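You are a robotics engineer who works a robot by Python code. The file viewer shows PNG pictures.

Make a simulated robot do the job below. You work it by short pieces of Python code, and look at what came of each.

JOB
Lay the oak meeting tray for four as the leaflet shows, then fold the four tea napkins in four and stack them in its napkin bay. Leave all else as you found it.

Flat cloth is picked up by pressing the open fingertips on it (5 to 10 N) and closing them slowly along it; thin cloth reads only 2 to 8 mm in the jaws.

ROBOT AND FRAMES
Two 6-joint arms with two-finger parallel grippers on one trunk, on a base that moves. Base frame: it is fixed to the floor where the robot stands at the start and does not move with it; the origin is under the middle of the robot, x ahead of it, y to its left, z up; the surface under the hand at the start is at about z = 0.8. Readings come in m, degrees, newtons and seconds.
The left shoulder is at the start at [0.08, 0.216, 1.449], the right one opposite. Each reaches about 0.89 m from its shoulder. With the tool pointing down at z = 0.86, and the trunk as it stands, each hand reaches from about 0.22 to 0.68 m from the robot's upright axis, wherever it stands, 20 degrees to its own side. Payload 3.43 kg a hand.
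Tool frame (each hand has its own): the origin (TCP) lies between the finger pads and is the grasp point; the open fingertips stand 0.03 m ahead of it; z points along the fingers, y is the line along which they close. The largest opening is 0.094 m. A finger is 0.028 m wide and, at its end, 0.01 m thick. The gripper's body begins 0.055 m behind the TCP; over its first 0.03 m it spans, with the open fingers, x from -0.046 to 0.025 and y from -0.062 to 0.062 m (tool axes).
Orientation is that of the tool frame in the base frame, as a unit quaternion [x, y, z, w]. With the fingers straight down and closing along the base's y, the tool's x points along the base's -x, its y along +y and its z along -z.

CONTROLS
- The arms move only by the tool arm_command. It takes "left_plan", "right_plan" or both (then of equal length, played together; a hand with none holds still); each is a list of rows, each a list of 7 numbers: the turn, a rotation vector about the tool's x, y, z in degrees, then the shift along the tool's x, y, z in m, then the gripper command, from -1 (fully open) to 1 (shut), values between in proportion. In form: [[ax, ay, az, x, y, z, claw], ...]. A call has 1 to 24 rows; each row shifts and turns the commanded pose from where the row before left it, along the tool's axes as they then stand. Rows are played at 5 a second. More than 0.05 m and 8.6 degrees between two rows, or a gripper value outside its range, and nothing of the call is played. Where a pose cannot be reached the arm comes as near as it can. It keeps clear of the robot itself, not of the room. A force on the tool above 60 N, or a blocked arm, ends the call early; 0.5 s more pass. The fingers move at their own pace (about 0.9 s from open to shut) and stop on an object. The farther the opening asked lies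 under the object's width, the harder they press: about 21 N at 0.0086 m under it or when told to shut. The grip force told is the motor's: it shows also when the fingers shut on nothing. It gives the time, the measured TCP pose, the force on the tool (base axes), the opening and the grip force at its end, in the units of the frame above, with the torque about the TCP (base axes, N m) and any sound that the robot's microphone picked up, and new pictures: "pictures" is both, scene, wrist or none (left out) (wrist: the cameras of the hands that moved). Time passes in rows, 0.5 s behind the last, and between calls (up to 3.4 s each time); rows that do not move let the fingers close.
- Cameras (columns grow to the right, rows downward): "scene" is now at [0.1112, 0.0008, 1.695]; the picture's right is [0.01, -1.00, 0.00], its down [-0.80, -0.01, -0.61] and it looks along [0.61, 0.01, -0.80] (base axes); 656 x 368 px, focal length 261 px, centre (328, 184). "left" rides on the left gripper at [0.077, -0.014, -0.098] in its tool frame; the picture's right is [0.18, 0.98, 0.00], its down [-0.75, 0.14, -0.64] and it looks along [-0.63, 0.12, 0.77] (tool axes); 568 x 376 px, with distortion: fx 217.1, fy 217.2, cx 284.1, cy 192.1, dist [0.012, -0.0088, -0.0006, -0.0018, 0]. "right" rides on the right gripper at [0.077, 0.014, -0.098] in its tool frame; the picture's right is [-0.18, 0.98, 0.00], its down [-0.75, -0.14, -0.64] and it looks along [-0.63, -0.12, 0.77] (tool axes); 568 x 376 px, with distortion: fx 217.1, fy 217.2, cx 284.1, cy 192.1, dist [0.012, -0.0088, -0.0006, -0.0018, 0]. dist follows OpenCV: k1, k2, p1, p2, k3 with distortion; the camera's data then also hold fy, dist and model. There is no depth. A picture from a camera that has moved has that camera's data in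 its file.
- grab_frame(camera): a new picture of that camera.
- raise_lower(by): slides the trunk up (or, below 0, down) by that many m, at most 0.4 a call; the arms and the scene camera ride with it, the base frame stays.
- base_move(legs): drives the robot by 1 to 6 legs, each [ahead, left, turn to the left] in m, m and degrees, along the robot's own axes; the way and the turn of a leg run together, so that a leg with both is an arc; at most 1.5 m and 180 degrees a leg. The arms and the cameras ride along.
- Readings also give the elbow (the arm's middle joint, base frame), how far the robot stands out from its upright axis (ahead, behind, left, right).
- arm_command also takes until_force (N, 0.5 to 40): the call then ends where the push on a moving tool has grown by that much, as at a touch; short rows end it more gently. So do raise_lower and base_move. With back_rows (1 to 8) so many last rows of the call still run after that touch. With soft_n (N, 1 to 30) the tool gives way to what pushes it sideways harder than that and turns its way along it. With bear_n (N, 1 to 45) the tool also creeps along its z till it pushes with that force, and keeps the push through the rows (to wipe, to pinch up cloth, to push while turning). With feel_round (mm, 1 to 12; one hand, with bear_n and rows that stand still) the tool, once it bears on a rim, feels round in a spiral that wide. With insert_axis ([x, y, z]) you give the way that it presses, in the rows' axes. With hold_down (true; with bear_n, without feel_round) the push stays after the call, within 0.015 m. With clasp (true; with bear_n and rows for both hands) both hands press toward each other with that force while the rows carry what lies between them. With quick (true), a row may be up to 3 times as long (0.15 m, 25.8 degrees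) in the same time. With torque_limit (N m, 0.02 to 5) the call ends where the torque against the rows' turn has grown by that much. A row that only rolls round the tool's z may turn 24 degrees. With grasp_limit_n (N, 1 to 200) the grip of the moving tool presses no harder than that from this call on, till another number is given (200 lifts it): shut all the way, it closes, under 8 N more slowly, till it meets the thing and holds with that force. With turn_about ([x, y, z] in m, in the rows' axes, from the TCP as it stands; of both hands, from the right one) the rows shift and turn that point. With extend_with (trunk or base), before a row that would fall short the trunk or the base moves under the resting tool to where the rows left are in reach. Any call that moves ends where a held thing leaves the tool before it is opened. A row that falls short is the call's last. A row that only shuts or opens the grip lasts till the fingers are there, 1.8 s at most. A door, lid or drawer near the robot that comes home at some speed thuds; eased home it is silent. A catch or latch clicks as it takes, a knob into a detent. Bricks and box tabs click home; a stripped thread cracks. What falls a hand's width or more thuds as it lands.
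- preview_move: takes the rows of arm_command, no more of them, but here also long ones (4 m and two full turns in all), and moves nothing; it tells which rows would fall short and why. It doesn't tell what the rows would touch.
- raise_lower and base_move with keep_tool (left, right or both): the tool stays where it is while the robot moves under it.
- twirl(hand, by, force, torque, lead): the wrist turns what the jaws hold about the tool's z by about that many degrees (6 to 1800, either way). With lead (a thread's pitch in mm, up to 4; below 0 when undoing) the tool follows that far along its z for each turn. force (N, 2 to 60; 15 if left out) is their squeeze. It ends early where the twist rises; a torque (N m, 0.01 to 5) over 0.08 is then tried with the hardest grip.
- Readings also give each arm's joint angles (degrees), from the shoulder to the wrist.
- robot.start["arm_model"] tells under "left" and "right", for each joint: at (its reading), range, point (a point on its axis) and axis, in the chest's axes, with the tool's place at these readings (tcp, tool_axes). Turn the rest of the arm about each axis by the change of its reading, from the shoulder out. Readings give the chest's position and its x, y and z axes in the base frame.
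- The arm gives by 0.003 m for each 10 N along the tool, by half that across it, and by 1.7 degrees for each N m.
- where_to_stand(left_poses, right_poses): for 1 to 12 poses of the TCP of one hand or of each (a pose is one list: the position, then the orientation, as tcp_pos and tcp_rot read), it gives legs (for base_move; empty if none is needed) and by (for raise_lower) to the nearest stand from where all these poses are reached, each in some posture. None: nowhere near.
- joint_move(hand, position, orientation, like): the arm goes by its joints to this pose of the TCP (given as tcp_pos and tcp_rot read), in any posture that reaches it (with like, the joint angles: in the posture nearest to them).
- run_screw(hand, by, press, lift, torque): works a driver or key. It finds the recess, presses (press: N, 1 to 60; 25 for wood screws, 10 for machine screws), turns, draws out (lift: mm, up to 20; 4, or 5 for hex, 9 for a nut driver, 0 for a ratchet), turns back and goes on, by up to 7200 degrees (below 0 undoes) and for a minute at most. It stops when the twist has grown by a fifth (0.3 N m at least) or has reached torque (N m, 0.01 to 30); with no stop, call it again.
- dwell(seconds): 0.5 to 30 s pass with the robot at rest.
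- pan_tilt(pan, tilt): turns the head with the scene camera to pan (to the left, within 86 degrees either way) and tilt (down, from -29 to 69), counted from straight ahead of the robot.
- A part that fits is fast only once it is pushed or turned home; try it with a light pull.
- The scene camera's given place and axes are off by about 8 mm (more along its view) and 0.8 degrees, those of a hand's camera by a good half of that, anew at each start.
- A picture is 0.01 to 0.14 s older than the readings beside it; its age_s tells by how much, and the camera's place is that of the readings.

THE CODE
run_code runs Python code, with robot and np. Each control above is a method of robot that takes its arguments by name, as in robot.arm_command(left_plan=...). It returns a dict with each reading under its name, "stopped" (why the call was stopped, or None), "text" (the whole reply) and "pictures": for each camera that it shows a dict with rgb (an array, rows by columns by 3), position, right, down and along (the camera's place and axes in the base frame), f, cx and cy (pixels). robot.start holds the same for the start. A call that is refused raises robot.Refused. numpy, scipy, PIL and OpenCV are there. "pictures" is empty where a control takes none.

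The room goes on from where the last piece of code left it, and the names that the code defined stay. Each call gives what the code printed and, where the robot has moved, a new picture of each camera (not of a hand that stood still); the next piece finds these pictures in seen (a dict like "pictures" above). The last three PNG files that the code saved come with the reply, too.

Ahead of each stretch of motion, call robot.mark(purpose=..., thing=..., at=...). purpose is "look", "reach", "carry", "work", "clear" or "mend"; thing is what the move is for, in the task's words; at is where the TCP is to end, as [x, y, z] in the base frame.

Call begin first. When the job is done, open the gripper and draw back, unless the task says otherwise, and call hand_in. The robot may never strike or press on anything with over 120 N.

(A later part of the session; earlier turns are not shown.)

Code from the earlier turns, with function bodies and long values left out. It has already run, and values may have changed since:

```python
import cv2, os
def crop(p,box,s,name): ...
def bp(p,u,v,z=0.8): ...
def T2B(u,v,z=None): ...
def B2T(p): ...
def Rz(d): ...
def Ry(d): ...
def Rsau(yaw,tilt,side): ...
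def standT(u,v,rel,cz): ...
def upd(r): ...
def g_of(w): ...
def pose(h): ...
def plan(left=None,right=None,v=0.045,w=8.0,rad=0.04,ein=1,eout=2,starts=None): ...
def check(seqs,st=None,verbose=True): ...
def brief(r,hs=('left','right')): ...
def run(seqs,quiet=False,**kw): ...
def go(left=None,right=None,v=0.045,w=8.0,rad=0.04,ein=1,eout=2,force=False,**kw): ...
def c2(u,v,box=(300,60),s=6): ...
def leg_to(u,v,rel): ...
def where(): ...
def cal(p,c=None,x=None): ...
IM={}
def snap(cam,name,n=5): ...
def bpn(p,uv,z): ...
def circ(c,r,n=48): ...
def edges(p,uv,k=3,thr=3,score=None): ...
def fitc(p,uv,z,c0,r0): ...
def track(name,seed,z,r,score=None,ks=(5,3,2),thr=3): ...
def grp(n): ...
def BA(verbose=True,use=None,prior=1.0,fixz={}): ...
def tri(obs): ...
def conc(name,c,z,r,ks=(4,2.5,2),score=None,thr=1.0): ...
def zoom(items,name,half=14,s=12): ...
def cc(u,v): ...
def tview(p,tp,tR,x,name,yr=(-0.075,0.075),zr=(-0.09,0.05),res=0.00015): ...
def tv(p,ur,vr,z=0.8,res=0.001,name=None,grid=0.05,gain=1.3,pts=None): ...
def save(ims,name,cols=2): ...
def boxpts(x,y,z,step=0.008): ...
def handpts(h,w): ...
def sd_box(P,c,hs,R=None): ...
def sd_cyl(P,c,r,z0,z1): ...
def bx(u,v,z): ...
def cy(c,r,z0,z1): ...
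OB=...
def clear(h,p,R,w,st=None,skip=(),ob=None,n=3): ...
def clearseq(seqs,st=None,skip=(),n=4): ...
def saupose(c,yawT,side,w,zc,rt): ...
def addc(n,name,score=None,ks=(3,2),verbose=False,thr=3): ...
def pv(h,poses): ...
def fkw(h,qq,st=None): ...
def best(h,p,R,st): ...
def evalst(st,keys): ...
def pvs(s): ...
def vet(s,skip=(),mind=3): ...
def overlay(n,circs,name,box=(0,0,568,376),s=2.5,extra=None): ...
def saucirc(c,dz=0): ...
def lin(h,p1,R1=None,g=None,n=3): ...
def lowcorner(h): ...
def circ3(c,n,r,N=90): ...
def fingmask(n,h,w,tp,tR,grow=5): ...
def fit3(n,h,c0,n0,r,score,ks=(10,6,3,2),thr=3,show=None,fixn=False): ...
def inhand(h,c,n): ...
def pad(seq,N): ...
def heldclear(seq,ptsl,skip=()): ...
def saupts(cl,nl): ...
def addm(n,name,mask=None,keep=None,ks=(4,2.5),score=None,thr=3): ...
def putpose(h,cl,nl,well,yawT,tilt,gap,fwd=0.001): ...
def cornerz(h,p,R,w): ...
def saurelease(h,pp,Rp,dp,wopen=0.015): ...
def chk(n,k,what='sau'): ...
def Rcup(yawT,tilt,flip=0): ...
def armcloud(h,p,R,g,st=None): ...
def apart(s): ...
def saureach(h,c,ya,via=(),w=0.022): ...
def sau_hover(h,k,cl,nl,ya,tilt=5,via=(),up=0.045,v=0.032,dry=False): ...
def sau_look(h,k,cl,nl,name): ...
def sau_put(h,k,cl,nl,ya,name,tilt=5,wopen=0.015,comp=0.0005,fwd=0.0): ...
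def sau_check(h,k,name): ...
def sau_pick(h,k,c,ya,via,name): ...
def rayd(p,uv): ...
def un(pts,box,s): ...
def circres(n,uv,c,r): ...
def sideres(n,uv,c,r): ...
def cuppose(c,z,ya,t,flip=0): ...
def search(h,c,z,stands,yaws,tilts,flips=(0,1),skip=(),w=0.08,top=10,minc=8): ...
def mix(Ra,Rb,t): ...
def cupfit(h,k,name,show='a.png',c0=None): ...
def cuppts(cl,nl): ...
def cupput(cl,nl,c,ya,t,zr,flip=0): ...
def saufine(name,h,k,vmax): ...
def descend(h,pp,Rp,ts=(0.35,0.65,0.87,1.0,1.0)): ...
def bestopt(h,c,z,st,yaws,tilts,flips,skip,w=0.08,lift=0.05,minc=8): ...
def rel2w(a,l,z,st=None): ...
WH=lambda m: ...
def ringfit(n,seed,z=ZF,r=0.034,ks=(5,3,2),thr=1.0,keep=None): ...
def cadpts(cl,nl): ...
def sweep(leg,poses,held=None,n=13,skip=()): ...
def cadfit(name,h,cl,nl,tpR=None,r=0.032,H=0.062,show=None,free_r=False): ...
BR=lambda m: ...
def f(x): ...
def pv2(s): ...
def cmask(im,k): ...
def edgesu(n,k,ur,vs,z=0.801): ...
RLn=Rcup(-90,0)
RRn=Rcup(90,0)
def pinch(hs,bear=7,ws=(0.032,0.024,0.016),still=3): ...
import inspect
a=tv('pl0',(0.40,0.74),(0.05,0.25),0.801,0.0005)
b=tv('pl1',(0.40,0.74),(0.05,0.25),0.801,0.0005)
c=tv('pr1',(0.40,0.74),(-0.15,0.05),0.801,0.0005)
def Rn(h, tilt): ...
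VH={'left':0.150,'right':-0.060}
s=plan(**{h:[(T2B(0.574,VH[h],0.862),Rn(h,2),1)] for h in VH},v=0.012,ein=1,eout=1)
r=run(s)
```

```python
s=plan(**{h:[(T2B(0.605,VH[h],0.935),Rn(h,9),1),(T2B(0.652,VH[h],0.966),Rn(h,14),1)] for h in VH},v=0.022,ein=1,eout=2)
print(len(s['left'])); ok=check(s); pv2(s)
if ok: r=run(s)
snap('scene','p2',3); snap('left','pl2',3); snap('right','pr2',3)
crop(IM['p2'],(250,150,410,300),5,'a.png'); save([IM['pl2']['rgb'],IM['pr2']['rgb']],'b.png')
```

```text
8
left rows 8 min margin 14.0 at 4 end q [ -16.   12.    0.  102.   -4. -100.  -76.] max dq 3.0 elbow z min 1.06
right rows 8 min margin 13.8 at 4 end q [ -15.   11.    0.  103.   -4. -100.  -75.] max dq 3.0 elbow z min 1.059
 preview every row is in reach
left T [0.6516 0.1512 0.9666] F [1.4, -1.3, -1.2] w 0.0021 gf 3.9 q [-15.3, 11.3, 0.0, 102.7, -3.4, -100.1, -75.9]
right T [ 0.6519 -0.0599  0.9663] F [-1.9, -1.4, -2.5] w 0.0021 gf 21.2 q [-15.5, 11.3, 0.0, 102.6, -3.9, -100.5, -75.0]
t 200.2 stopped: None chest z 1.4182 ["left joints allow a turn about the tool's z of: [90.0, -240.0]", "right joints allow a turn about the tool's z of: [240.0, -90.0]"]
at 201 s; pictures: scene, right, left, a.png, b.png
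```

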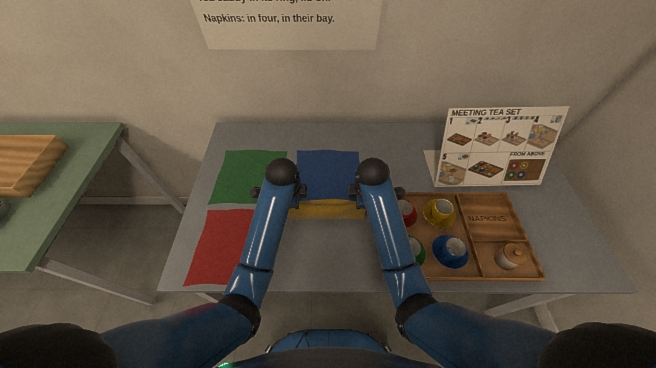

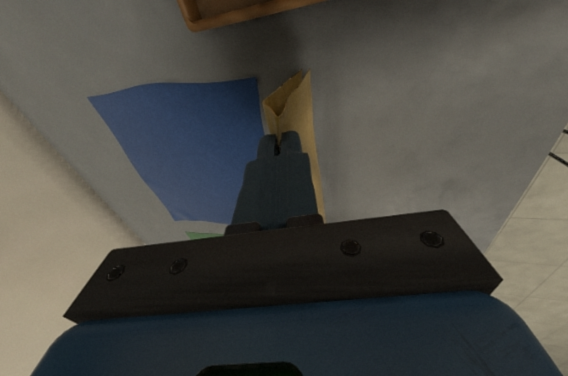

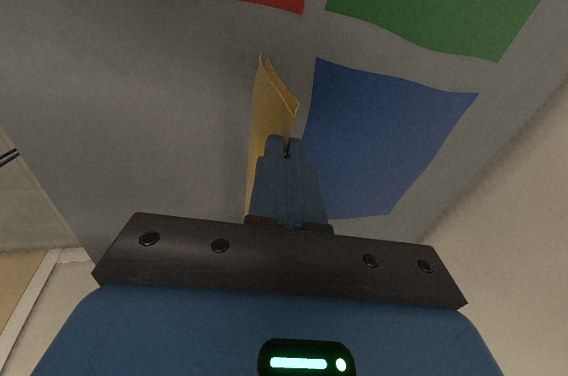

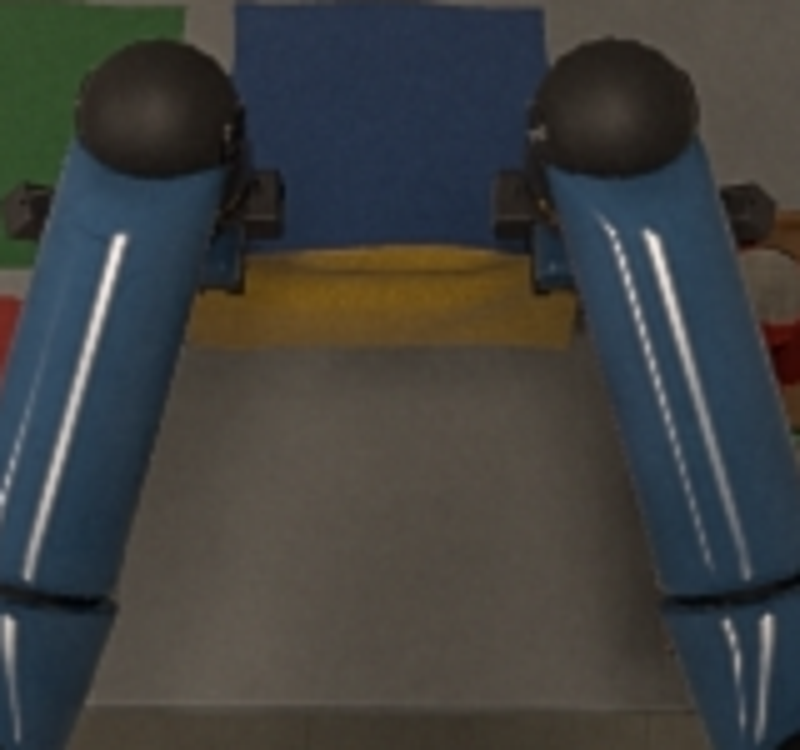

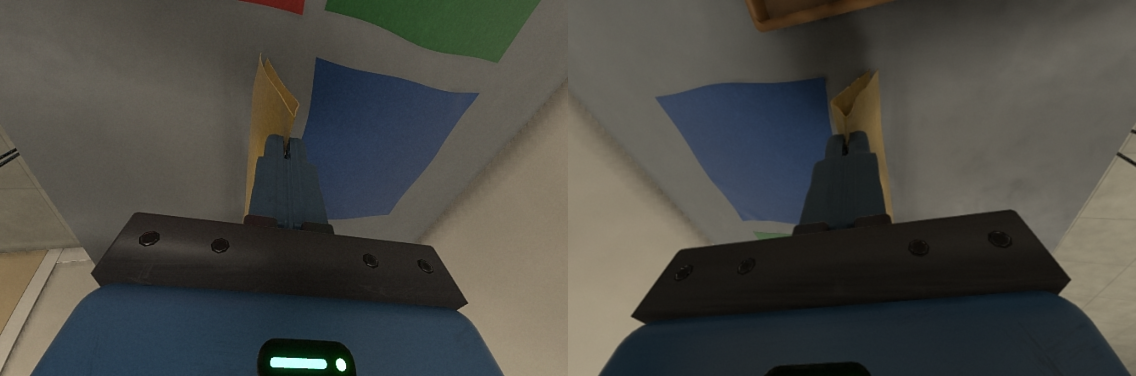

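```python
crop(IM['pl2'],(220,40,340,170),6,'a.png'); crop(IM['pr2'],(230,40,350,170),6,'b.png')
def bpT(name,px,z=None,v=None,u=None):
    p=cal(IM[name]); 
    a=B2T(bp(p,px,0.8)); o=B2T(np.array(p['position'],float)); d=a-o
    if z is not None: t=(z-o[2])/d[2]
    elif v is not None: t=(v-o[1])/d[1]
    else: t=(u-o[0])/d[0]
    return o+d*t
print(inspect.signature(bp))
for z in (0.80,0.81,0.82,0.83):
    print(z,bpT('pl2',(261,53),z=z).round(3),bpT('pl2',(268,60),z=z).round(3),bpT('pr2',(309,70),z=z).round(3),bpT('p2',(330,219.3),z=z).round(3))
```

```text
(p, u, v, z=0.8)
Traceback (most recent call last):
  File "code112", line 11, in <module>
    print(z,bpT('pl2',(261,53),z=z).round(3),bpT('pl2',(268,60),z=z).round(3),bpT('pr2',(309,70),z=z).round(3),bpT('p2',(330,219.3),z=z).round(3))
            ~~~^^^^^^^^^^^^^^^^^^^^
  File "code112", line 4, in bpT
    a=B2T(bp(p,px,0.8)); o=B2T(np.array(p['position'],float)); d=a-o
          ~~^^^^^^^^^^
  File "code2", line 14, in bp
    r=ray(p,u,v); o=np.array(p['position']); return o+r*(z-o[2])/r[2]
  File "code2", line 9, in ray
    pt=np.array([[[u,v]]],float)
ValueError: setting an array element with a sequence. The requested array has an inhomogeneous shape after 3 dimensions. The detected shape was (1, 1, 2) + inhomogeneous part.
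at 201 s; pictures: a.png, b.png
```

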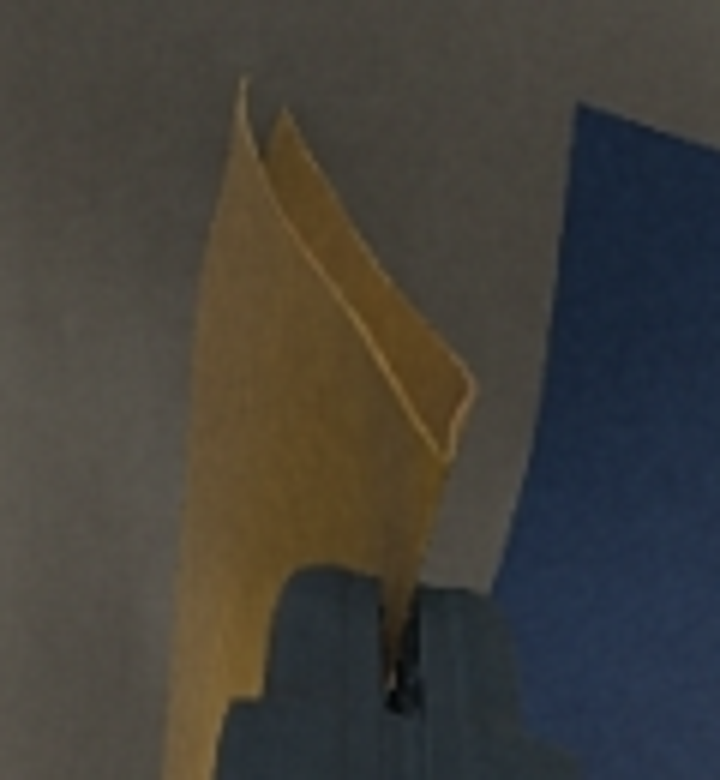

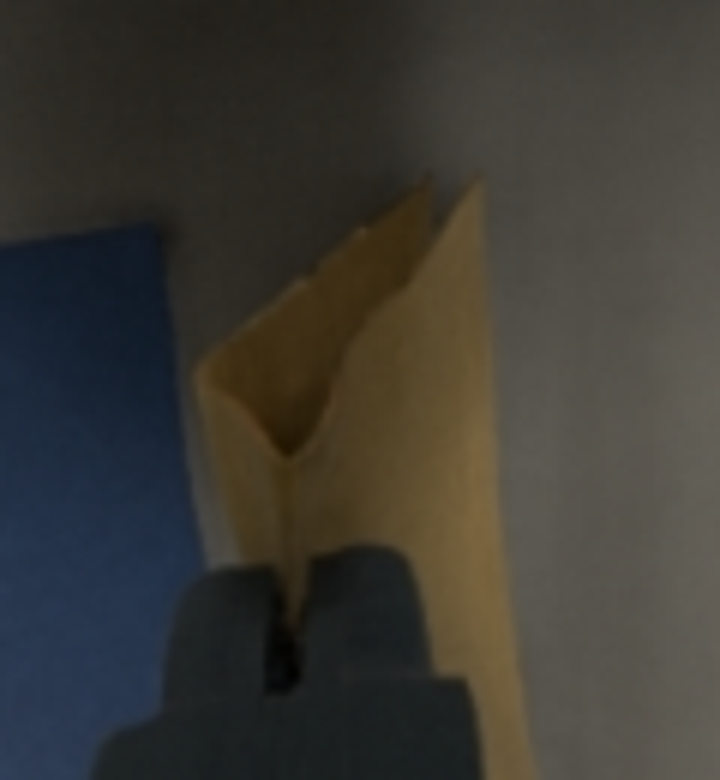

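```python
def bpT(name,px,z=None,v=None,u=None):
    p=cal(IM[name]); 
    a=B2T(bp(p,px[0],px[1],0.8)); o=B2T(np.array(p['position'],float)); d=a-o
    if z is not None: t=(z-o[2])/d[2]
    elif v is not None: t=(v-o[1])/d[1]
    else: t=(u-o[0])/d[0]
    return o+d*t
for z in (0.80,0.81,0.82,0.83):
    print(z,bpT('pl2',(260.5,52),z=z).round(3),bpT('pl2',(267.5,57.5),z=z).round(3),'|',bpT('pr2',(310,68.5),z=z).round(3),bpT('pr2',(301.5,68.5),z=z).round(3),'|',bpT('p2',(330,219.3),z=z).round(3),bpT('p2',(364,219.3),z=z).round(3))
print(bpT('pl2',(294,116),v=0.18).round(3),bpT('pr2',(278,116),v=-0.09).round(3))
```

```text
0.8 [0.663 0.187 0.8  ] [0.671 0.183 0.8  ] | [ 0.66  -0.079  0.8  ] [ 0.669 -0.081  0.8  ] | [0.665 0.036 0.8  ] [ 0.665 -0.088  0.8  ]
0.81 [0.661 0.188 0.81 ] [0.669 0.185 0.81 ] | [ 0.659 -0.081  0.81 ] [ 0.667 -0.082  0.81 ] | [0.66  0.036 0.81 ] [ 0.66  -0.087  0.81 ]
0.82 [0.659 0.19  0.82 ] [0.667 0.187 0.82 ] | [ 0.657 -0.083  0.82 ] [ 0.665 -0.084  0.82 ] | [0.655 0.036 0.82 ] [ 0.655 -0.085  0.82 ]
0.83 [0.657 0.192 0.83 ] [0.664 0.188 0.83 ] | [ 0.655 -0.085  0.83 ] [ 0.663 -0.086  0.83 ] | [0.65  0.036 0.83 ] [ 0.65  -0.084  0.83 ]
[0.659 0.18  0.941] [ 0.652 -0.09   0.95 ]
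at 201 s; pictures: none, as the robot has not moved
```

```python
def tipw(h,u,v,hh,tilt,g=1):
    R=Rn(h,tilt); return (T2B(u,v,0.8+hh)-0.03*R[:,2],R,g)
LAY=[(0.635,0.123,16),(0.600,0.105,21),(0.558,0.072,29),(0.522,0.038,36),(0.503,0.016,40)]
s=plan(**{h:[tipw(h,u,VH[h],hh,t) for u,hh,t in LAY] for h in VH},v=0.018,w=4,rad=0.03,ein=1,eout=2)
print(len(s['left'])); ok=check(s); clearseq(s); pv2(s)
print(list(OB))
for p,R,g in s['right']: print(B2T(p+0.03*R[:,2]).round(3))
```

```text
14
left rows 14 min margin 7.2 at 13 end q [-36. -26.   0. 108. -29. -52. -42.] max dq 5.0 elbow z min 1.054
right rows 14 min margin 7.0 at 13 end q [-37. -26.   0. 108. -30. -52. -40.] max dq 5.0 elbow z min 1.054
 clear left [(10, 'fing', 'table', 13), (52, 'body', 'table', 13), (95, 'wrist', 'table', 13), (159, 'fore', 'table', 13)]
 clear right [(10, 'fing', 'table', 13), (52, 'body', 'table', 13), (58, 'fing', 'tfloor', 12), (58, 'fing', 'tleft', 10)]
 preview every row is in reach
['table', 'wall', 'wallR', 'leaflet', 'lfoot', 'tfloor', 'tnear', 'tfar', 'tleft', 'tright', 'tdiv', 'tdiv2', 'cup_r', 'cup_y', 'cup_g', 'sau_r', 'sau_g', 'sau_b', 'sau_y', 'strut', 'cup_b', 'caddy', 'tfloor2']
[ 0.652 -0.06   0.933]
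[ 0.638 -0.06   0.925]
[ 0.624 -0.06   0.917]
[ 0.61 -0.06  0.91]
[ 0.596 -0.06   0.901]
[ 0.583 -0.06   0.892]
[ 0.571 -0.06   0.882]
[ 0.559 -0.06   0.872]
[ 0.547 -0.06   0.862]
[ 0.536 -0.06   0.851]
[ 0.524 -0.06   0.84 ]
[ 0.513 -0.06   0.828]
[ 0.506 -0.06   0.82 ]
[ 0.503 -0.06   0.816]
at 201 s; pictures: scene
```

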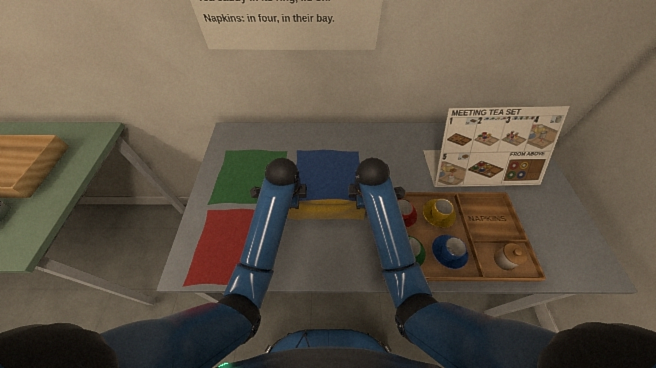

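```python
LAY=[(0.635,0.123,16),(0.600,0.105,21),(0.558,0.072,29),(0.524,0.038,36),(0.505,0.013,40)]
s=plan(**{h:[tipw(h,u,VH[h],hh,t) for u,hh,t in LAY] for h in VH},v=0.018,w=4,rad=0.03,ein=1,eout=2)
robot.mark(purpose='work',thing='yellow napkin',at=[float(x) for x in s['left'][-1][0]])
r=run(s)
snap('scene','p3',3); snap('left','pl3',3); snap('right','pr3',3)
a=tv('pl3',(0.42,0.70),(-0.02,0.24),0.803,0.0005); b=tv('pr3',(0.42,0.70),(-0.14,0.12),0.803,0.0005); save([a,b],'a.png')
tv('p3',(0.40,0.74),(-0.15,0.25),0.802,0.0006,name='c.png');
```

```text
left T [0.4856 0.15   0.8354] F [2.2, 1.2, 0.4] w 0.0021 gf 3.6 q [-36.0, -25.5, 0.0, 107.1, -28.8, -51.0, -42.2]
right T [ 0.485  -0.0601  0.8362] F [1.9, -1.0, 1.8] w 0.0021 gf 21.0 q [-36.7, -25.7, 0.0, 107.4, -29.4, -51.4, -40.9]
t 204.3 stopped: None chest z 1.4182 ["left joints allow a turn about the tool's z of: [130.0, -210.0]", "right joints allow a turn about the tool's z of: [210.0, -130.0]"]
at 204 s; pictures: scene, right, left, a.png, c.png
```

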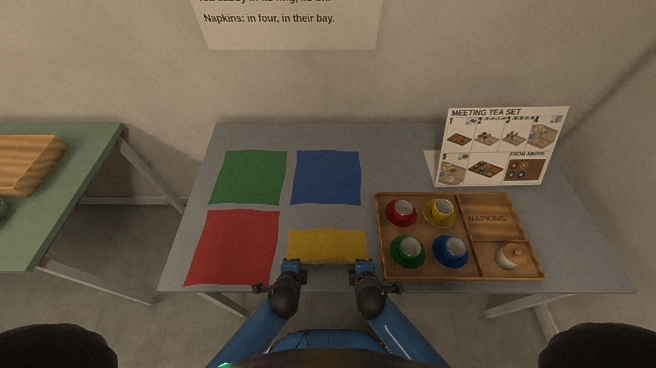

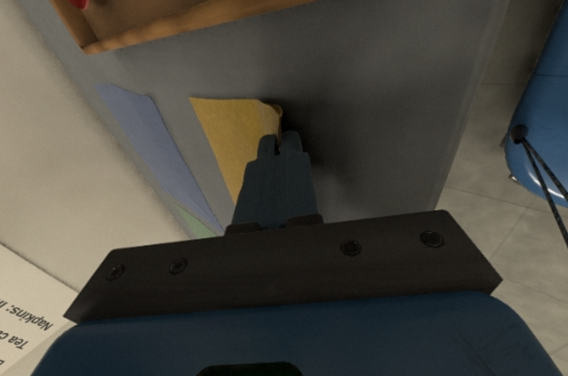

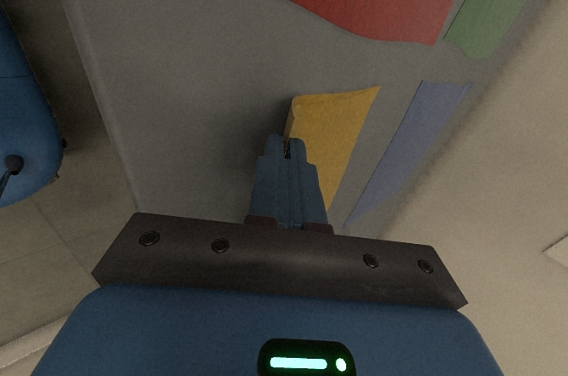

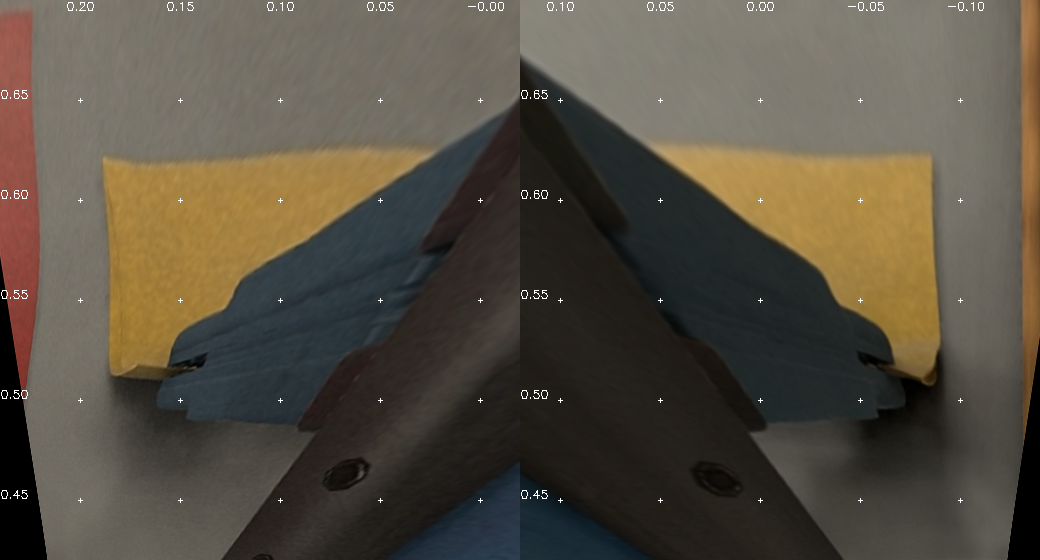

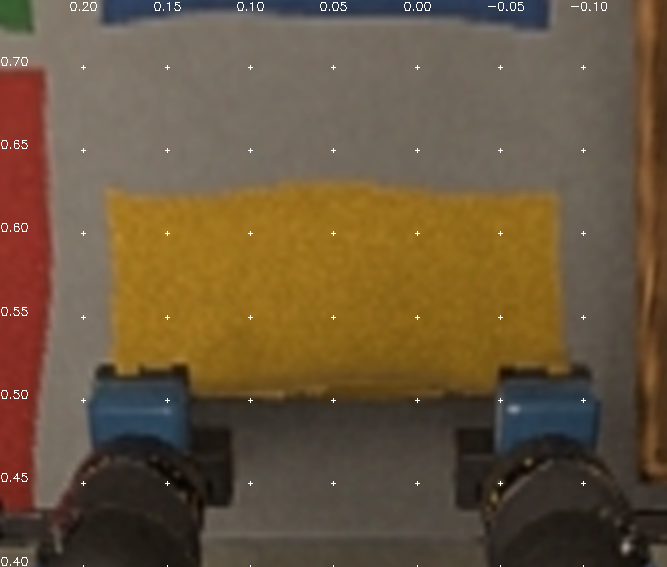

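```python
def Rb(tilt,side): return Rsau(21.5+90,tilt,side)
def tipb(u,v,z,tilt,side,g=1):
    R=Rb(tilt,side); return (T2B(u,v,z)-0.03*R[:,2],R,g)
def bayposes(side): return [tipb(0.669,v,z,t,side) for v,z,t in [(-0.38,1.02,10),(-0.425,0.955,10),(-0.47,0.925,18),(-0.53,0.87,28),(-0.585,0.82,34)]]
def marg(h,ps,st): return min(best(h,p,R,st)[1] for p,R,g in ps)
for cz in (1.418,1.36):
  for side in (1,-1):
    print('cz',cz,'side',side)
    for u in (0.125,0.18,0.24):
        print('  u',u,[ (v,round(marg('right',bayposes(side),standT(u,v,0,cz)))) for v in (-0.05,-0.1,-0.15,-0.2,-0.25,-0.3)])
print('blue')
def bluep(h,uc=0.8635): return [tipw(h,u,VH[h],hh,t) for u,hh,t in [(uc,0.0,0),(uc,0.137,12),(uc-0.1,0.072,29),(uc-0.155,0.013,40)]]
for cz in (1.418,1.39,1.36):
    print(cz,[(v,round(marg('left',bluep('left'),standT(0.245,v,0,cz))),round(marg('right',bluep('right'),standT(0.245,v,0,cz)))) for v in (0.05,0,-0.05,-0.1,-0.15,-0.2)])
```

```text
cz 1.418 side 1
  u 0.125 [(-0.05, -99), (-0.1, -99), (-0.15, -99), (-0.2, -99), (-0.25, -8), (-0.3, -6)]
  u 0.18 [(-0.05, -99), (-0.1, -99), (-0.15, -14), (-0.2, -13), (-0.25, -12), (-0.3, -10)]
  u 0.24 [(-0.05, -99), (-0.1, -19), (-0.15, -18), (-0.2, -17), (-0.25, -15), (-0.3, -13)]
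cz 1.418 side -1
  u 0.125 [(-0.05, -99), (-0.1, -99), (-0.15, -99), (-0.2, -99), (-0.25, -8), (-0.3, -6)]
  u 0.18 [(-0.05, -99), (-0.1, -99), (-0.15, -14), (-0.2, -13), (-0.25, -12), (-0.3, -10)]
  u 0.24 [(-0.05, -99), (-0.1, -19), (-0.15, -18), (-0.2, -17), (-0.25, -15), (-0.3, -13)]
cz 1.36 side 1
  u 0.125 [(-0.05, -99), (-0.1, -99), (-0.15, -18), (-0.2, -17), (-0.25, -16), (-0.3, -14)]
  u 0.18 [(-0.05, -99), (-0.1, -24), (-0.15, -23), (-0.2, -22), (-0.25, -21), (-0.3, -19)]
  u 0.24 [(-0.05, -29), (-0.1, -29), (-0.15, -28), (-0.2, -27), (-0.25, -25), (-0.3, -24)]
cz 1.36 side -1
  u 0.125 [(-0.05, -99), (-0.1, -99), (-0.15, -18), (-0.2, -17), (-0.25, -16), (-0.3, -14)]
  u 0.18 [(-0.05, -99), (-0.1, -24), (-0.15, -23), (-0.2, -22), (-0.25, -21), (-0.3, -19)]
  u 0.24 [(-0.05, -29), (-0.1, -29), (-0.15, -28), (-0.2, -27), (-0.25, -25), (-0.3, -24)]
blue
1.418 [(0.05, 14, 16), (0, 16, 6), (-0.05, 15, -99), (-0.1, 15, -99), (-0.15, 7, -99), (-0.2, 1, -99)]
1.39 [(0.05, 15, 15), (0, 14, 16), (-0.05, 14, 8), (-0.1, 14, -99), (-0.15, 6, -99), (-0.2, 0, -99)]
1.36 [(0.05, 10, 10), (0, 9, 11), (-0.05, 9, 13), (-0.1, 9, 6), (-0.15, 6, -99), (-0.2, 0, -99)]
at 204 s; pictures: none, as the robot has not moved
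```

```python
def Rb(tilt,side,lean=0): return Rz(21.5)@Ry(-lean)@Rz(-21.5)@Rsau(21.5+90,tilt,side)
def tipb(u,v,z,tilt,side,g=1,lean=0):
    R=Rb(tilt,side,lean); return (T2B(u,v,z)-0.03*R[:,2],R,g)
def bayposes(side): return [tipb(0.669,v,z,t,side) for v,z,t in [(-0.39,1.015,0),(-0.425,0.955,5),(-0.47,0.925,15),(-0.53,0.87,26),(-0.585,0.82,32)]]
for cz in (1.418,1.46,1.50):
    print('cz',cz)
    for u in (0.08,0.125,0.18,0.24):
        print('  u',u,[ (v,[round(best('right',p,R,standT(u,v,0,cz))[1]) for p,R,g in np.array(bayposes(1),dtype=object)[[0,1,4]]]) for v in (-0.2,-0.25,-0.3,-0.35,-0.4)])
print('lift at the strip')
for cz in (1.418,1.46,1.50):
    print(cz,[[round(best('right',*tipb(u,0.05,1.015,t,1,lean=l)[:2],standT(0.125,0.038,0,cz))[1]) for t,l in ((0,0),(15,0),(30,0),(15,10))] for u in (0.558,0.62,0.669)])
```

```text
cz 1.418
  u 0.08 [(-0.2, [-5, 4, -99]), (-0.25, [-4, 5, -99]), (-0.3, [-3, 6, 10]), (-0.35, [-1, 7, 21]), (-0.4, [1, 9, 26])]
  u 0.125 [(-0.2, [-9, 0, 6]), (-0.25, [-9, 1, 23]), (-0.3, [-8, 2, 22]), (-0.35, [-6, 3, 23]), (-0.4, [-4, 5, 25])]
  u 0.18 [(-0.2, [-13, -3, 16]), (-0.25, [-13, -3, 15]), (-0.3, [-12, -2, 16]), (-0.35, [-11, -1, 18]), (-0.4, [-9, 1, 20])]
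  u 0.24 [(-0.2, [-17, -6, 9]), (-0.25, [-17, -5, 10]), (-0.3, [-16, -4, 11]), (-0.35, [-15, -3, 14]), (-0.4, [-13, -2, 17])]
cz 1.46
  u 0.08 [(-0.2, [2, 11, -99]), (-0.25, [2, 12, -99]), (-0.3, [3, 13, -99]), (-0.35, [5, 14, -99]), (-0.4, [7, 16, 4])]
  u 0.125 [(-0.2, [-2, 7, -99]), (-0.25, [-2, 8, -99]), (-0.3, [-1, 9, 16]), (-0.35, [0, 10, 25]), (-0.4, [2, 12, 30])]
  u 0.18 [(-0.2, [-6, 4, 16]), (-0.25, [-6, 4, 24]), (-0.3, [-5, 5, 24]), (-0.35, [-4, 6, 25]), (-0.4, [-2, 8, 27])]
  u 0.24 [(-0.2, [-9, 2, 18]), (-0.25, [-9, 2, 17]), (-0.3, [-8, 3, 18]), (-0.35, [-7, 4, 21]), (-0.4, [-6, 5, 24])]
cz 1.5
  u 0.08 [(-0.2, [8, 18, -99]), (-0.25, [9, 19, -99]), (-0.3, [10, 20, -99]), (-0.35, [11, 21, -99]), (-0.4, [14, 23, -99])]
  u 0.125 [(-0.2, [4, 14, -99]), (-0.25, [4, 15, -99]), (-0.3, [5, 15, -99]), (-0.35, [7, 17, -4]), (-0.4, [9, 19, 11])]
  u 0.18 [(-0.2, [0, 11, -99]), (-0.25, [1, 11, 9]), (-0.3, [1, 12, 22]), (-0.35, [3, 13, 30]), (-0.4, [4, 15, 34])]
  u 0.24 [(-0.2, [-2, 9, 21]), (-0.25, [-2, 9, 26]), (-0.3, [-1, 10, 26]), (-0.35, [0, 11, 28]), (-0.4, [1, 12, 31])]
lift at the strip
1.418 [[-13, -6, 3, 2], [-8, -3, 5, 4], [-4, 1, 7, 7]]
1.46 [[-6, 1, 9, 9], [-2, 4, 11, 11], [2, 7, 13, 14]]
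1.5 [[1, 8, 15, 16], [5, 10, 17, 18], [9, 13, 19, 20]]
at 204 s; pictures: none, as the robot has not moved
```

```python
G0=g_of(0.018)
def rel1(u0,vs,u2,v2,park):
    st={h:pose(h)+(G0,) for h in VH}
    wl=[tipw('left',u0-0.020,vs['left'],0.030,37,G0),tipw('left',u0-0.018,vs['left']+0.01,0.06,30,G0),park]
    wr=[tipw('right',u0-0.020,vs['right'],0.030,37,G0),tipw('right',u0-0.018,vs['right']+0.005,0.06,28,G0),(T2B(u2,v2,0.885),Rb(0,1),g_of(0.04))]
    return wl,wr,st
wl,wr,st=rel1(0.505,VH,0.558,0.049,(T2B(0.53,0.26,0.96),Rn('left',20),g_of(0.04)))
s=plan(left=wl,right=wr,v=0.03,w=8,rad=0.02,ein=2,eout=2,starts=st)
print(len(s['left'])); ok=check(s); clearseq(s); apart(s); pv2(s)
for i in range(len(s['left'])): print([B2T(s[h][i][0]+0.03*s[h][i][1][:,2]).round(3) for h in s])
print([round(best('right',*tipb(0.669,-0.39,1.015,t,1,lean=l)[:2],standT(0.11,-0.39,0,1.418))[1]) for t,l in ((0,0),(15,0),(25,0),(25,5),(30,0))])
```

```text
16
left rows 16 min margin 5.7 at 2 end q [ -0. -13.   0. 127.   0. -94. -90.] max dq 6.0 elbow z min 1.057
right rows 16 min margin 5.7 at 1 end q [ -31.   10.    0.   91.    0. -101.   32.] max dq 12.0 elbow z min 1.054
 clear left [(3, 'fing', 'table', 0), (53, 'body', 'table', 0), (95, 'wrist', 'table', 0), (160, 'fore', 'table', 0)]
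 clear right [(8, 'fing', 'table', 0), (58, 'fing', 'tfloor', 0), (58, 'fing', 'tleft', 0), (58, 'fing', 'tnear', 0)]
 hands apart mm 78 at 7
 preview every row is in reach
[array([0.501, 0.15 , 0.816]), array([ 0.497, -0.06 ,  0.82 ])]
[array([0.494, 0.15 , 0.822]), array([ 0.487, -0.059,  0.835])]
[array([0.487, 0.152, 0.833]), array([ 0.489, -0.052,  0.856])]
[array([0.486, 0.155, 0.845]), array([ 0.494, -0.047,  0.859])]
[array([0.488, 0.161, 0.857]), array([ 0.499, -0.039,  0.859])]
[array([0.492, 0.169, 0.866]), array([ 0.505, -0.031,  0.858])]
[array([0.497, 0.179, 0.874]), array([ 0.511, -0.023,  0.858])]
[array([0.503, 0.189, 0.881]), array([ 0.517, -0.015,  0.857])]
[array([0.508, 0.199, 0.888]), array([ 0.523, -0.006,  0.857])]
[array([0.513, 0.21 , 0.895]), array([0.528, 0.003, 0.856])]
[array([0.519, 0.22 , 0.903]), array([0.534, 0.012, 0.856])]
[array([0.524, 0.23 , 0.91 ]), array([0.54 , 0.021, 0.856])]
[array([0.53 , 0.24 , 0.917]), array([0.546, 0.03 , 0.855])]
[array([0.535, 0.25 , 0.925]), array([0.552, 0.039, 0.855])]
[array([0.538, 0.257, 0.929]), array([0.556, 0.046, 0.855])]
[array([0.54 , 0.26 , 0.932]), array([0.558, 0.049, 0.855])]
[-3, 1, 5, 8, 7]
at 204 s; pictures: scene
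```

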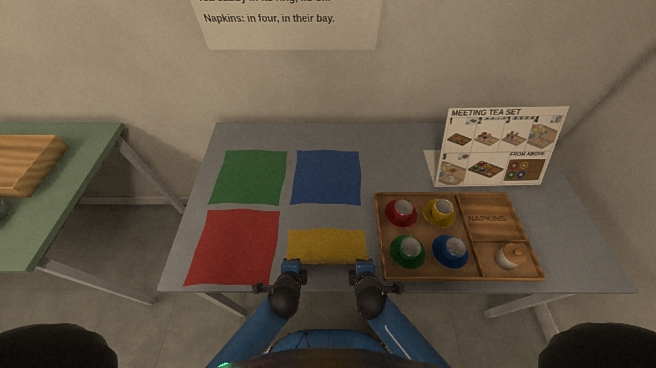

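```python
def release1(u0,vs,u2,v2,park,z2=0.885):
    pre={h:[pose(h)+(G0,),tipw(h,u0-0.008,vs[h],0.020,39,G0),tipw(h,u0-0.018,vs[h],0.033,36,G0)] for h in vs}
    st={h:pre[h][-1] for h in vs}
    wl=[tipw('left',u0-0.018,vs['left']+0.01,0.065,30,G0),park]
    wr=[tipw('right',u0-0.016,vs['right']+0.005,0.06,28,G0),(T2B(u2,v2,z2),Rb(0,1),g_of(0.04))]
    s=plan(left=wl,right=wr,v=0.03,w=8,rad=0.02,ein=0,eout=2,starts=st)
    return {h:pre[h]+s[h] for h in vs}
s=release1(0.505,VH,0.558,0.049,(T2B(0.53,0.26,0.96),Rn('left',20),g_of(0.04)))
print(len(s['left'])); ok=check(s); apart(s)
if ok and pv2(s):
    robot.mark(purpose='reach',thing='yellow napkin (second fold)',at=[float(x) for x in T2B(0.558,0.049,0.833)])
    r=run(s)
    snap('scene','p4',3); snap('left','pl4',3); snap('right','pr4',3)
    a=tv('pl4',(0.44,0.68),(-0.12,0.22),0.803,0.0005); b=tv('pr4',(0.44,0.68),(-0.12,0.22),0.803,0.0005); c=tv('p4',(0.44,0.68),(-0.12,0.22),0.803,0.0005);save([a,b,c],'a.png',2)
```

```text
17
left rows 17 min margin 6.0 at 2 end q [ -0. -13.   0. 127.   0. -94. -90.] max dq 5.0 elbow z min 1.057
right rows 17 min margin 5.7 at 2 end q [ -31.   10.    0.   91.    0. -101.   32.] max dq 13.0 elbow z min 1.054
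 hands apart mm 81 at 9
 preview every row is in reach
left T [0.5298 0.2601 0.9609] F [0.4, -1.6, -1.9] w 0.0393 gf 0.1 q [0.0, -13.5, 0.0, 127.6, 0.1, -93.9, -90.3]
right T [0.5592 0.0483 0.885 ] F [0.8, -2.5, -1.3] w 0.0397 gf 0.0 q [-31.5, 10.0, 0.0, 90.6, 0.3, -100.9, 32.2]
t 208.6 stopped: None chest z 1.4182 ["left joints allow a turn about the tool's z of: [80.0, -260.0]", "right joints allow a turn about the tool's z of: [140.0, -200.0]"]
at 209 s; pictures: scene, right, left, a.png
```

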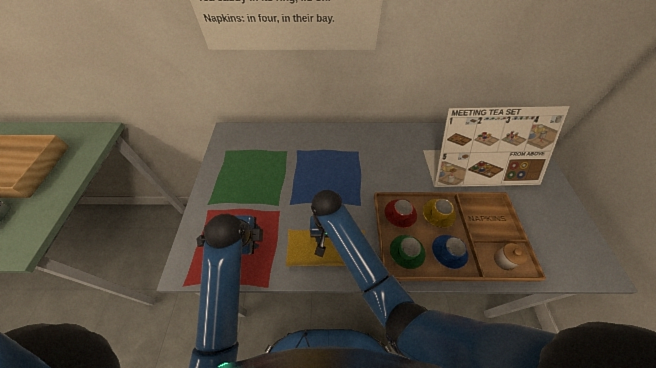

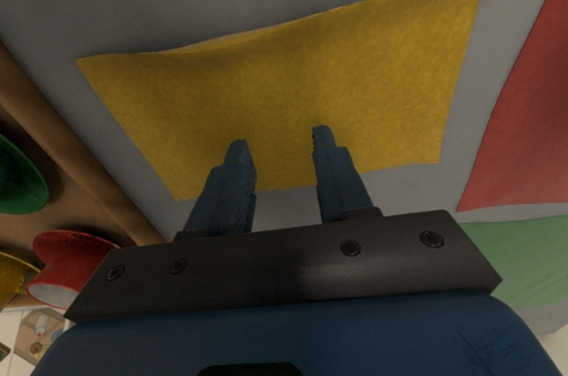

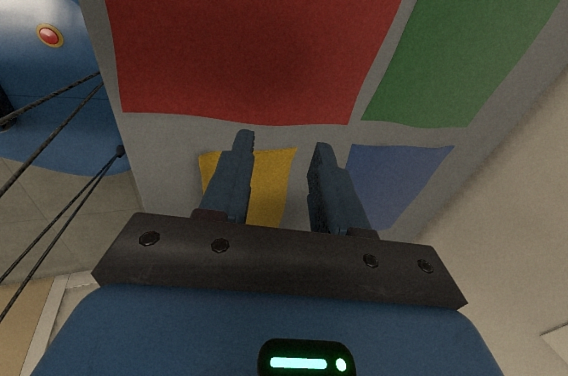

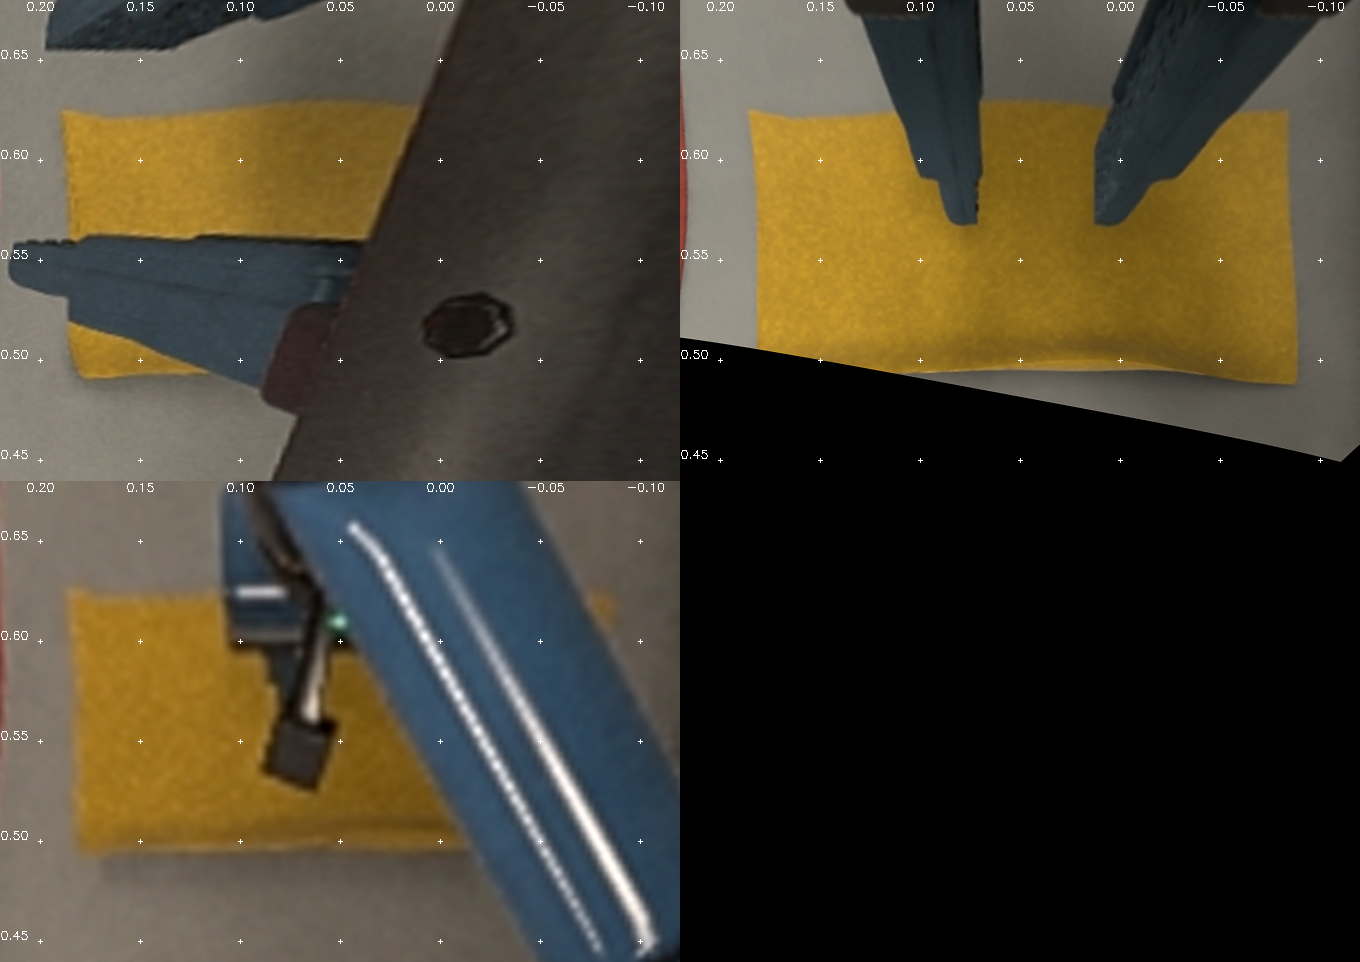

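```python
im=np.clip(IM['pr4']['rgb']*1.6,0,255).astype(np.uint8)
crop(im,(60,0,400,110),4,'a.png')
im=np.clip(IM['p4']['rgb']*1.5,0,255).astype(np.uint8)
crop(im,(275,215,375,280),10,'b.png')
im=np.clip(IM['pl4']['rgb']*1.5,0,255).astype(np.uint8)
crop(im,(180,130,320,240),7,'c.png')
```

```text
at 209 s; pictures: a.png, b.png, c.png
```

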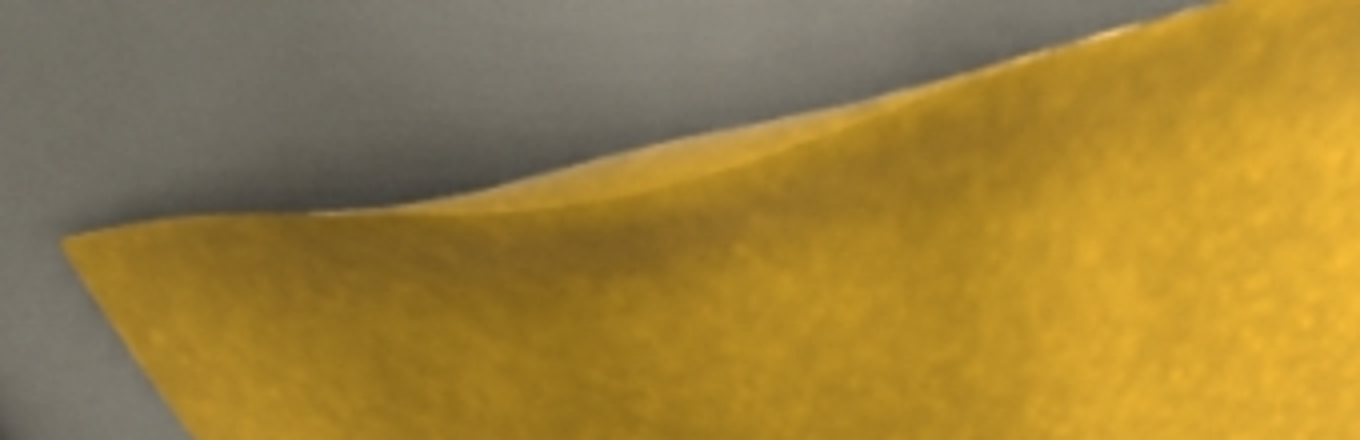

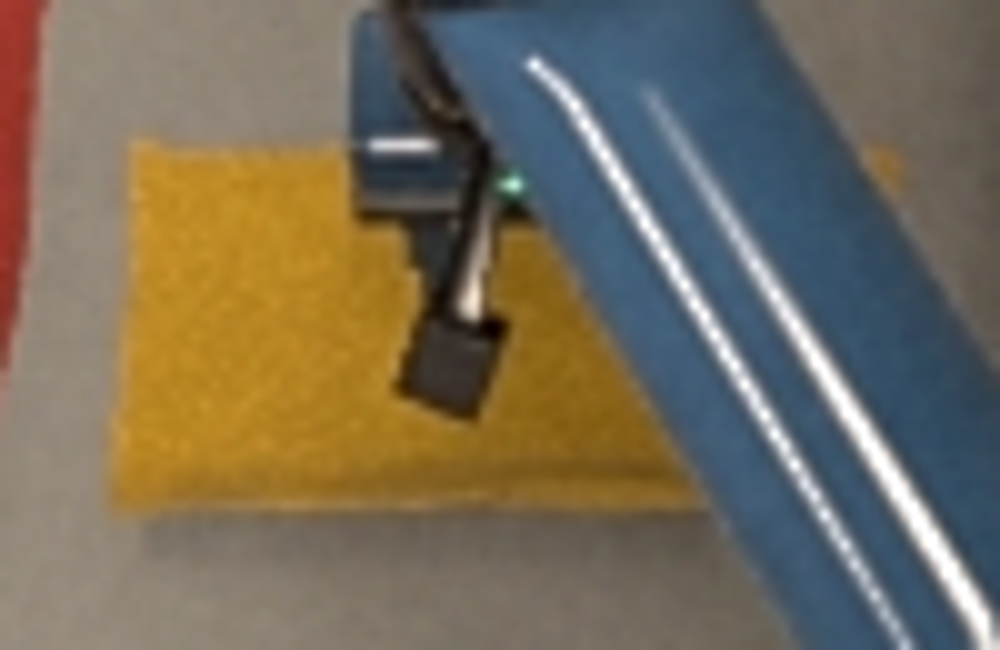

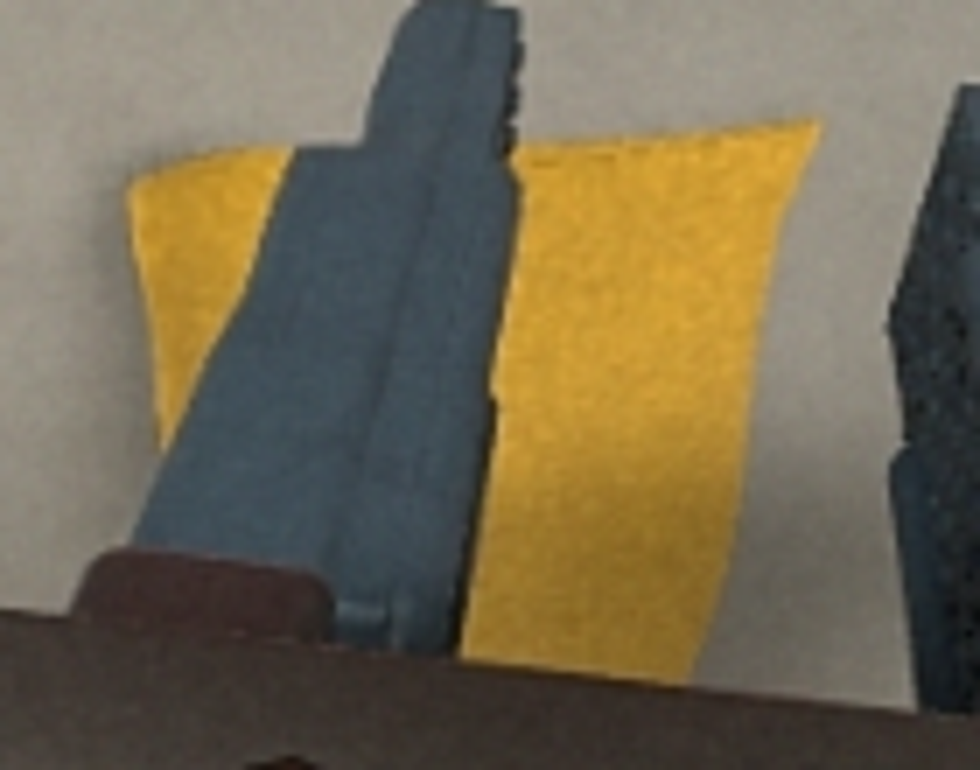

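```python
pp=T2B(0.558,0.049,0.834)
s={'right':descend('right',pp,Rb(0,1),ts=(0.4,0.75,0.93,1.0))}
r=run(s)
robot.mark(purpose='work',thing='yellow napkin (second fold)',at=[float(x) for x in pp])
r=pinch(('right',),bear=7,ws=(0.034,0.028),still=3)
snap('scene','p5',3); snap('right','pr5',3); snap('left','pl5',3)
b=tv('pr5',(0.44,0.68),(-0.12,0.22),0.803,0.0005); c=tv('p5',(0.44,0.68),(-0.12,0.22),0.803,0.0005);save([b,c],'a.png',2)
crop(np.clip(IM['pr5']['rgb']*1.5,0,255).astype(np.uint8),(170,0,390,200),4,'b.png')
```

```text
right T [0.5584 0.0483 0.8338] F [-1.2, -0.1, 1.5] w 0.0397 gf 0.0 q [-31.7, 9.7, 0.0, 81.9, -0.1, -91.3, 32.0]
t 209.8 stopped: None chest z 1.4182 ["right joints allow a turn about the tool's z of: [140.0, -200.0]"]
right T [0.5582 0.049  0.8312] F [-1.6, -1.4, 8.2] w 0.0021 gf 11.6 q [-31.8, 9.8, 0.0, 81.2, -0.1, -90.8, 32.1]
t 212.5 stopped: None chest z 1.4182 ["right joints allow a turn about the tool's z of: [140.0, -200.0]"]
at 213 s; pictures: scene, right, a.png, b.png
```

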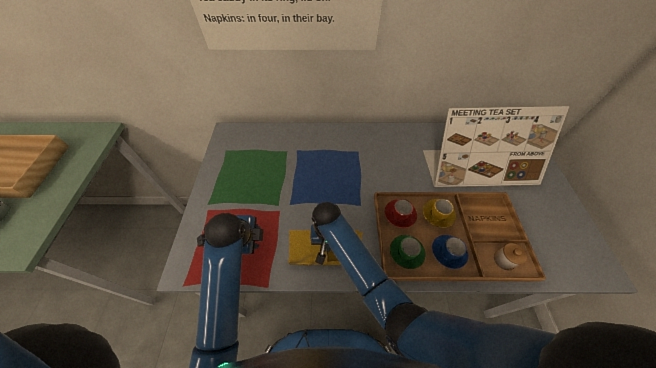

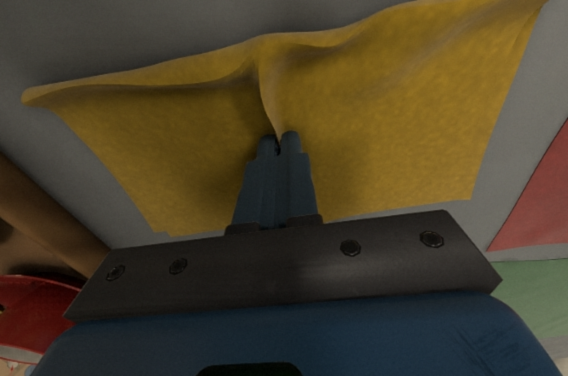

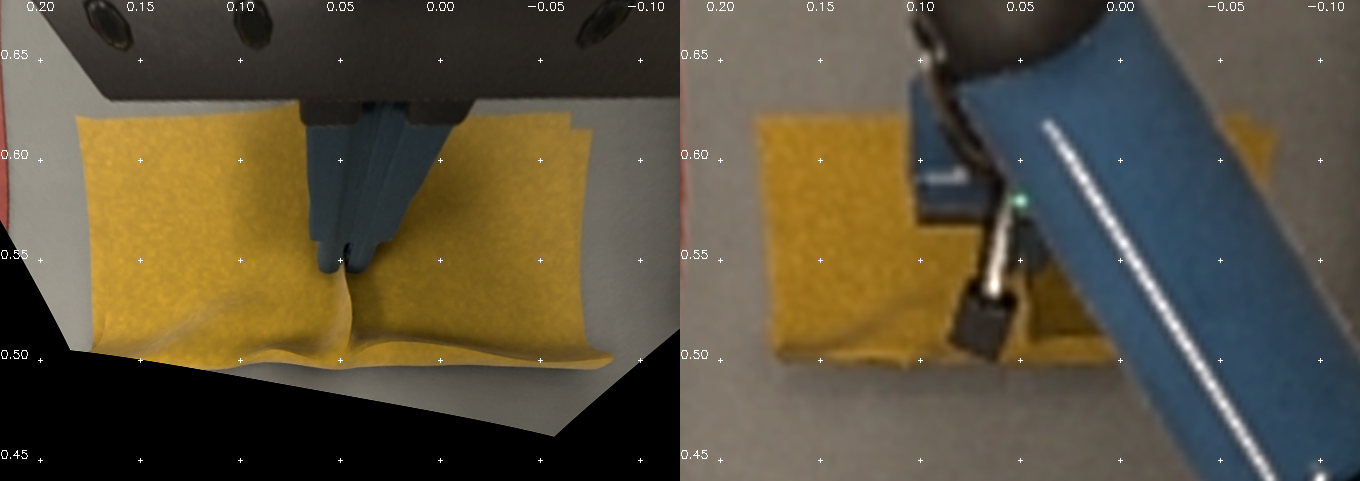

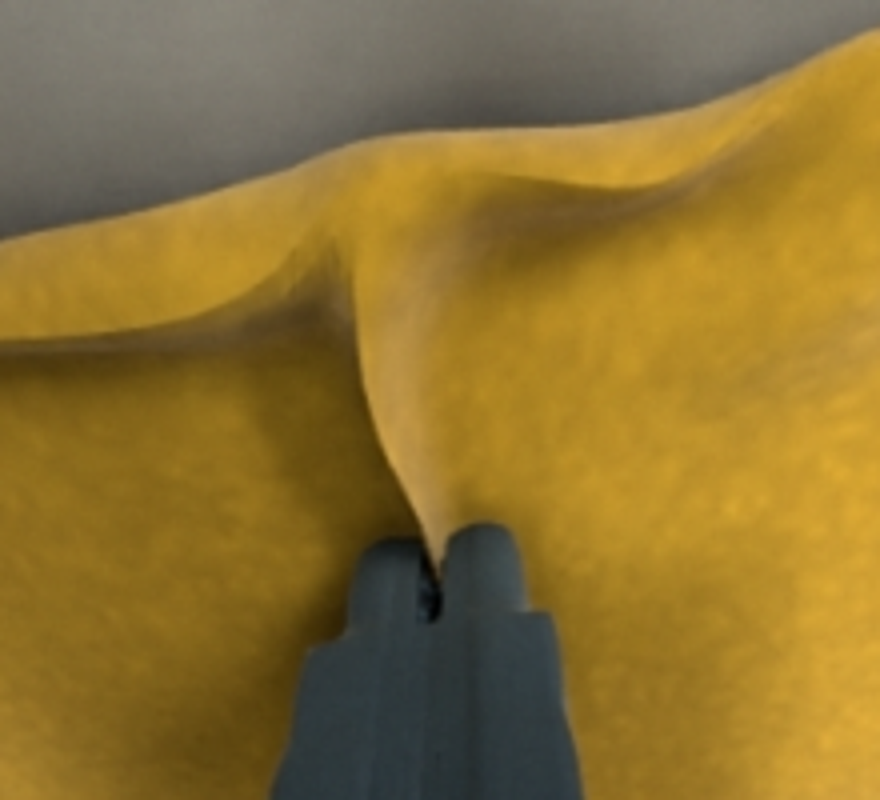

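```python
snap('right','pr5',12); snap('left','pl5',12)
def enh(im,sig=12,k=6):
    g=im.astype(np.float32).mean(2); g=cv2.GaussianBlur(g,(0,0),0.7); b=cv2.GaussianBlur(g,(0,0),sig)
    return np.clip(128+k*128*(g/b-1),0,255).astype(np.uint8)
e=enh(IM['pr5']['rgb'],4,6)
crop(e,(0,0,568,260),2.5,'a.png')
crop(np.clip(IM['pl5']['rgb']*1.5,0,255).astype(np.uint8),(180,130,320,240),7,'b.png')
crop(np.clip(IM['pr5']['rgb']*1.8,0,255).astype(np.uint8),(0,60,230,250),5,'c.png')
```

```text
at 213 s; pictures: a.png, b.png, c.png
```

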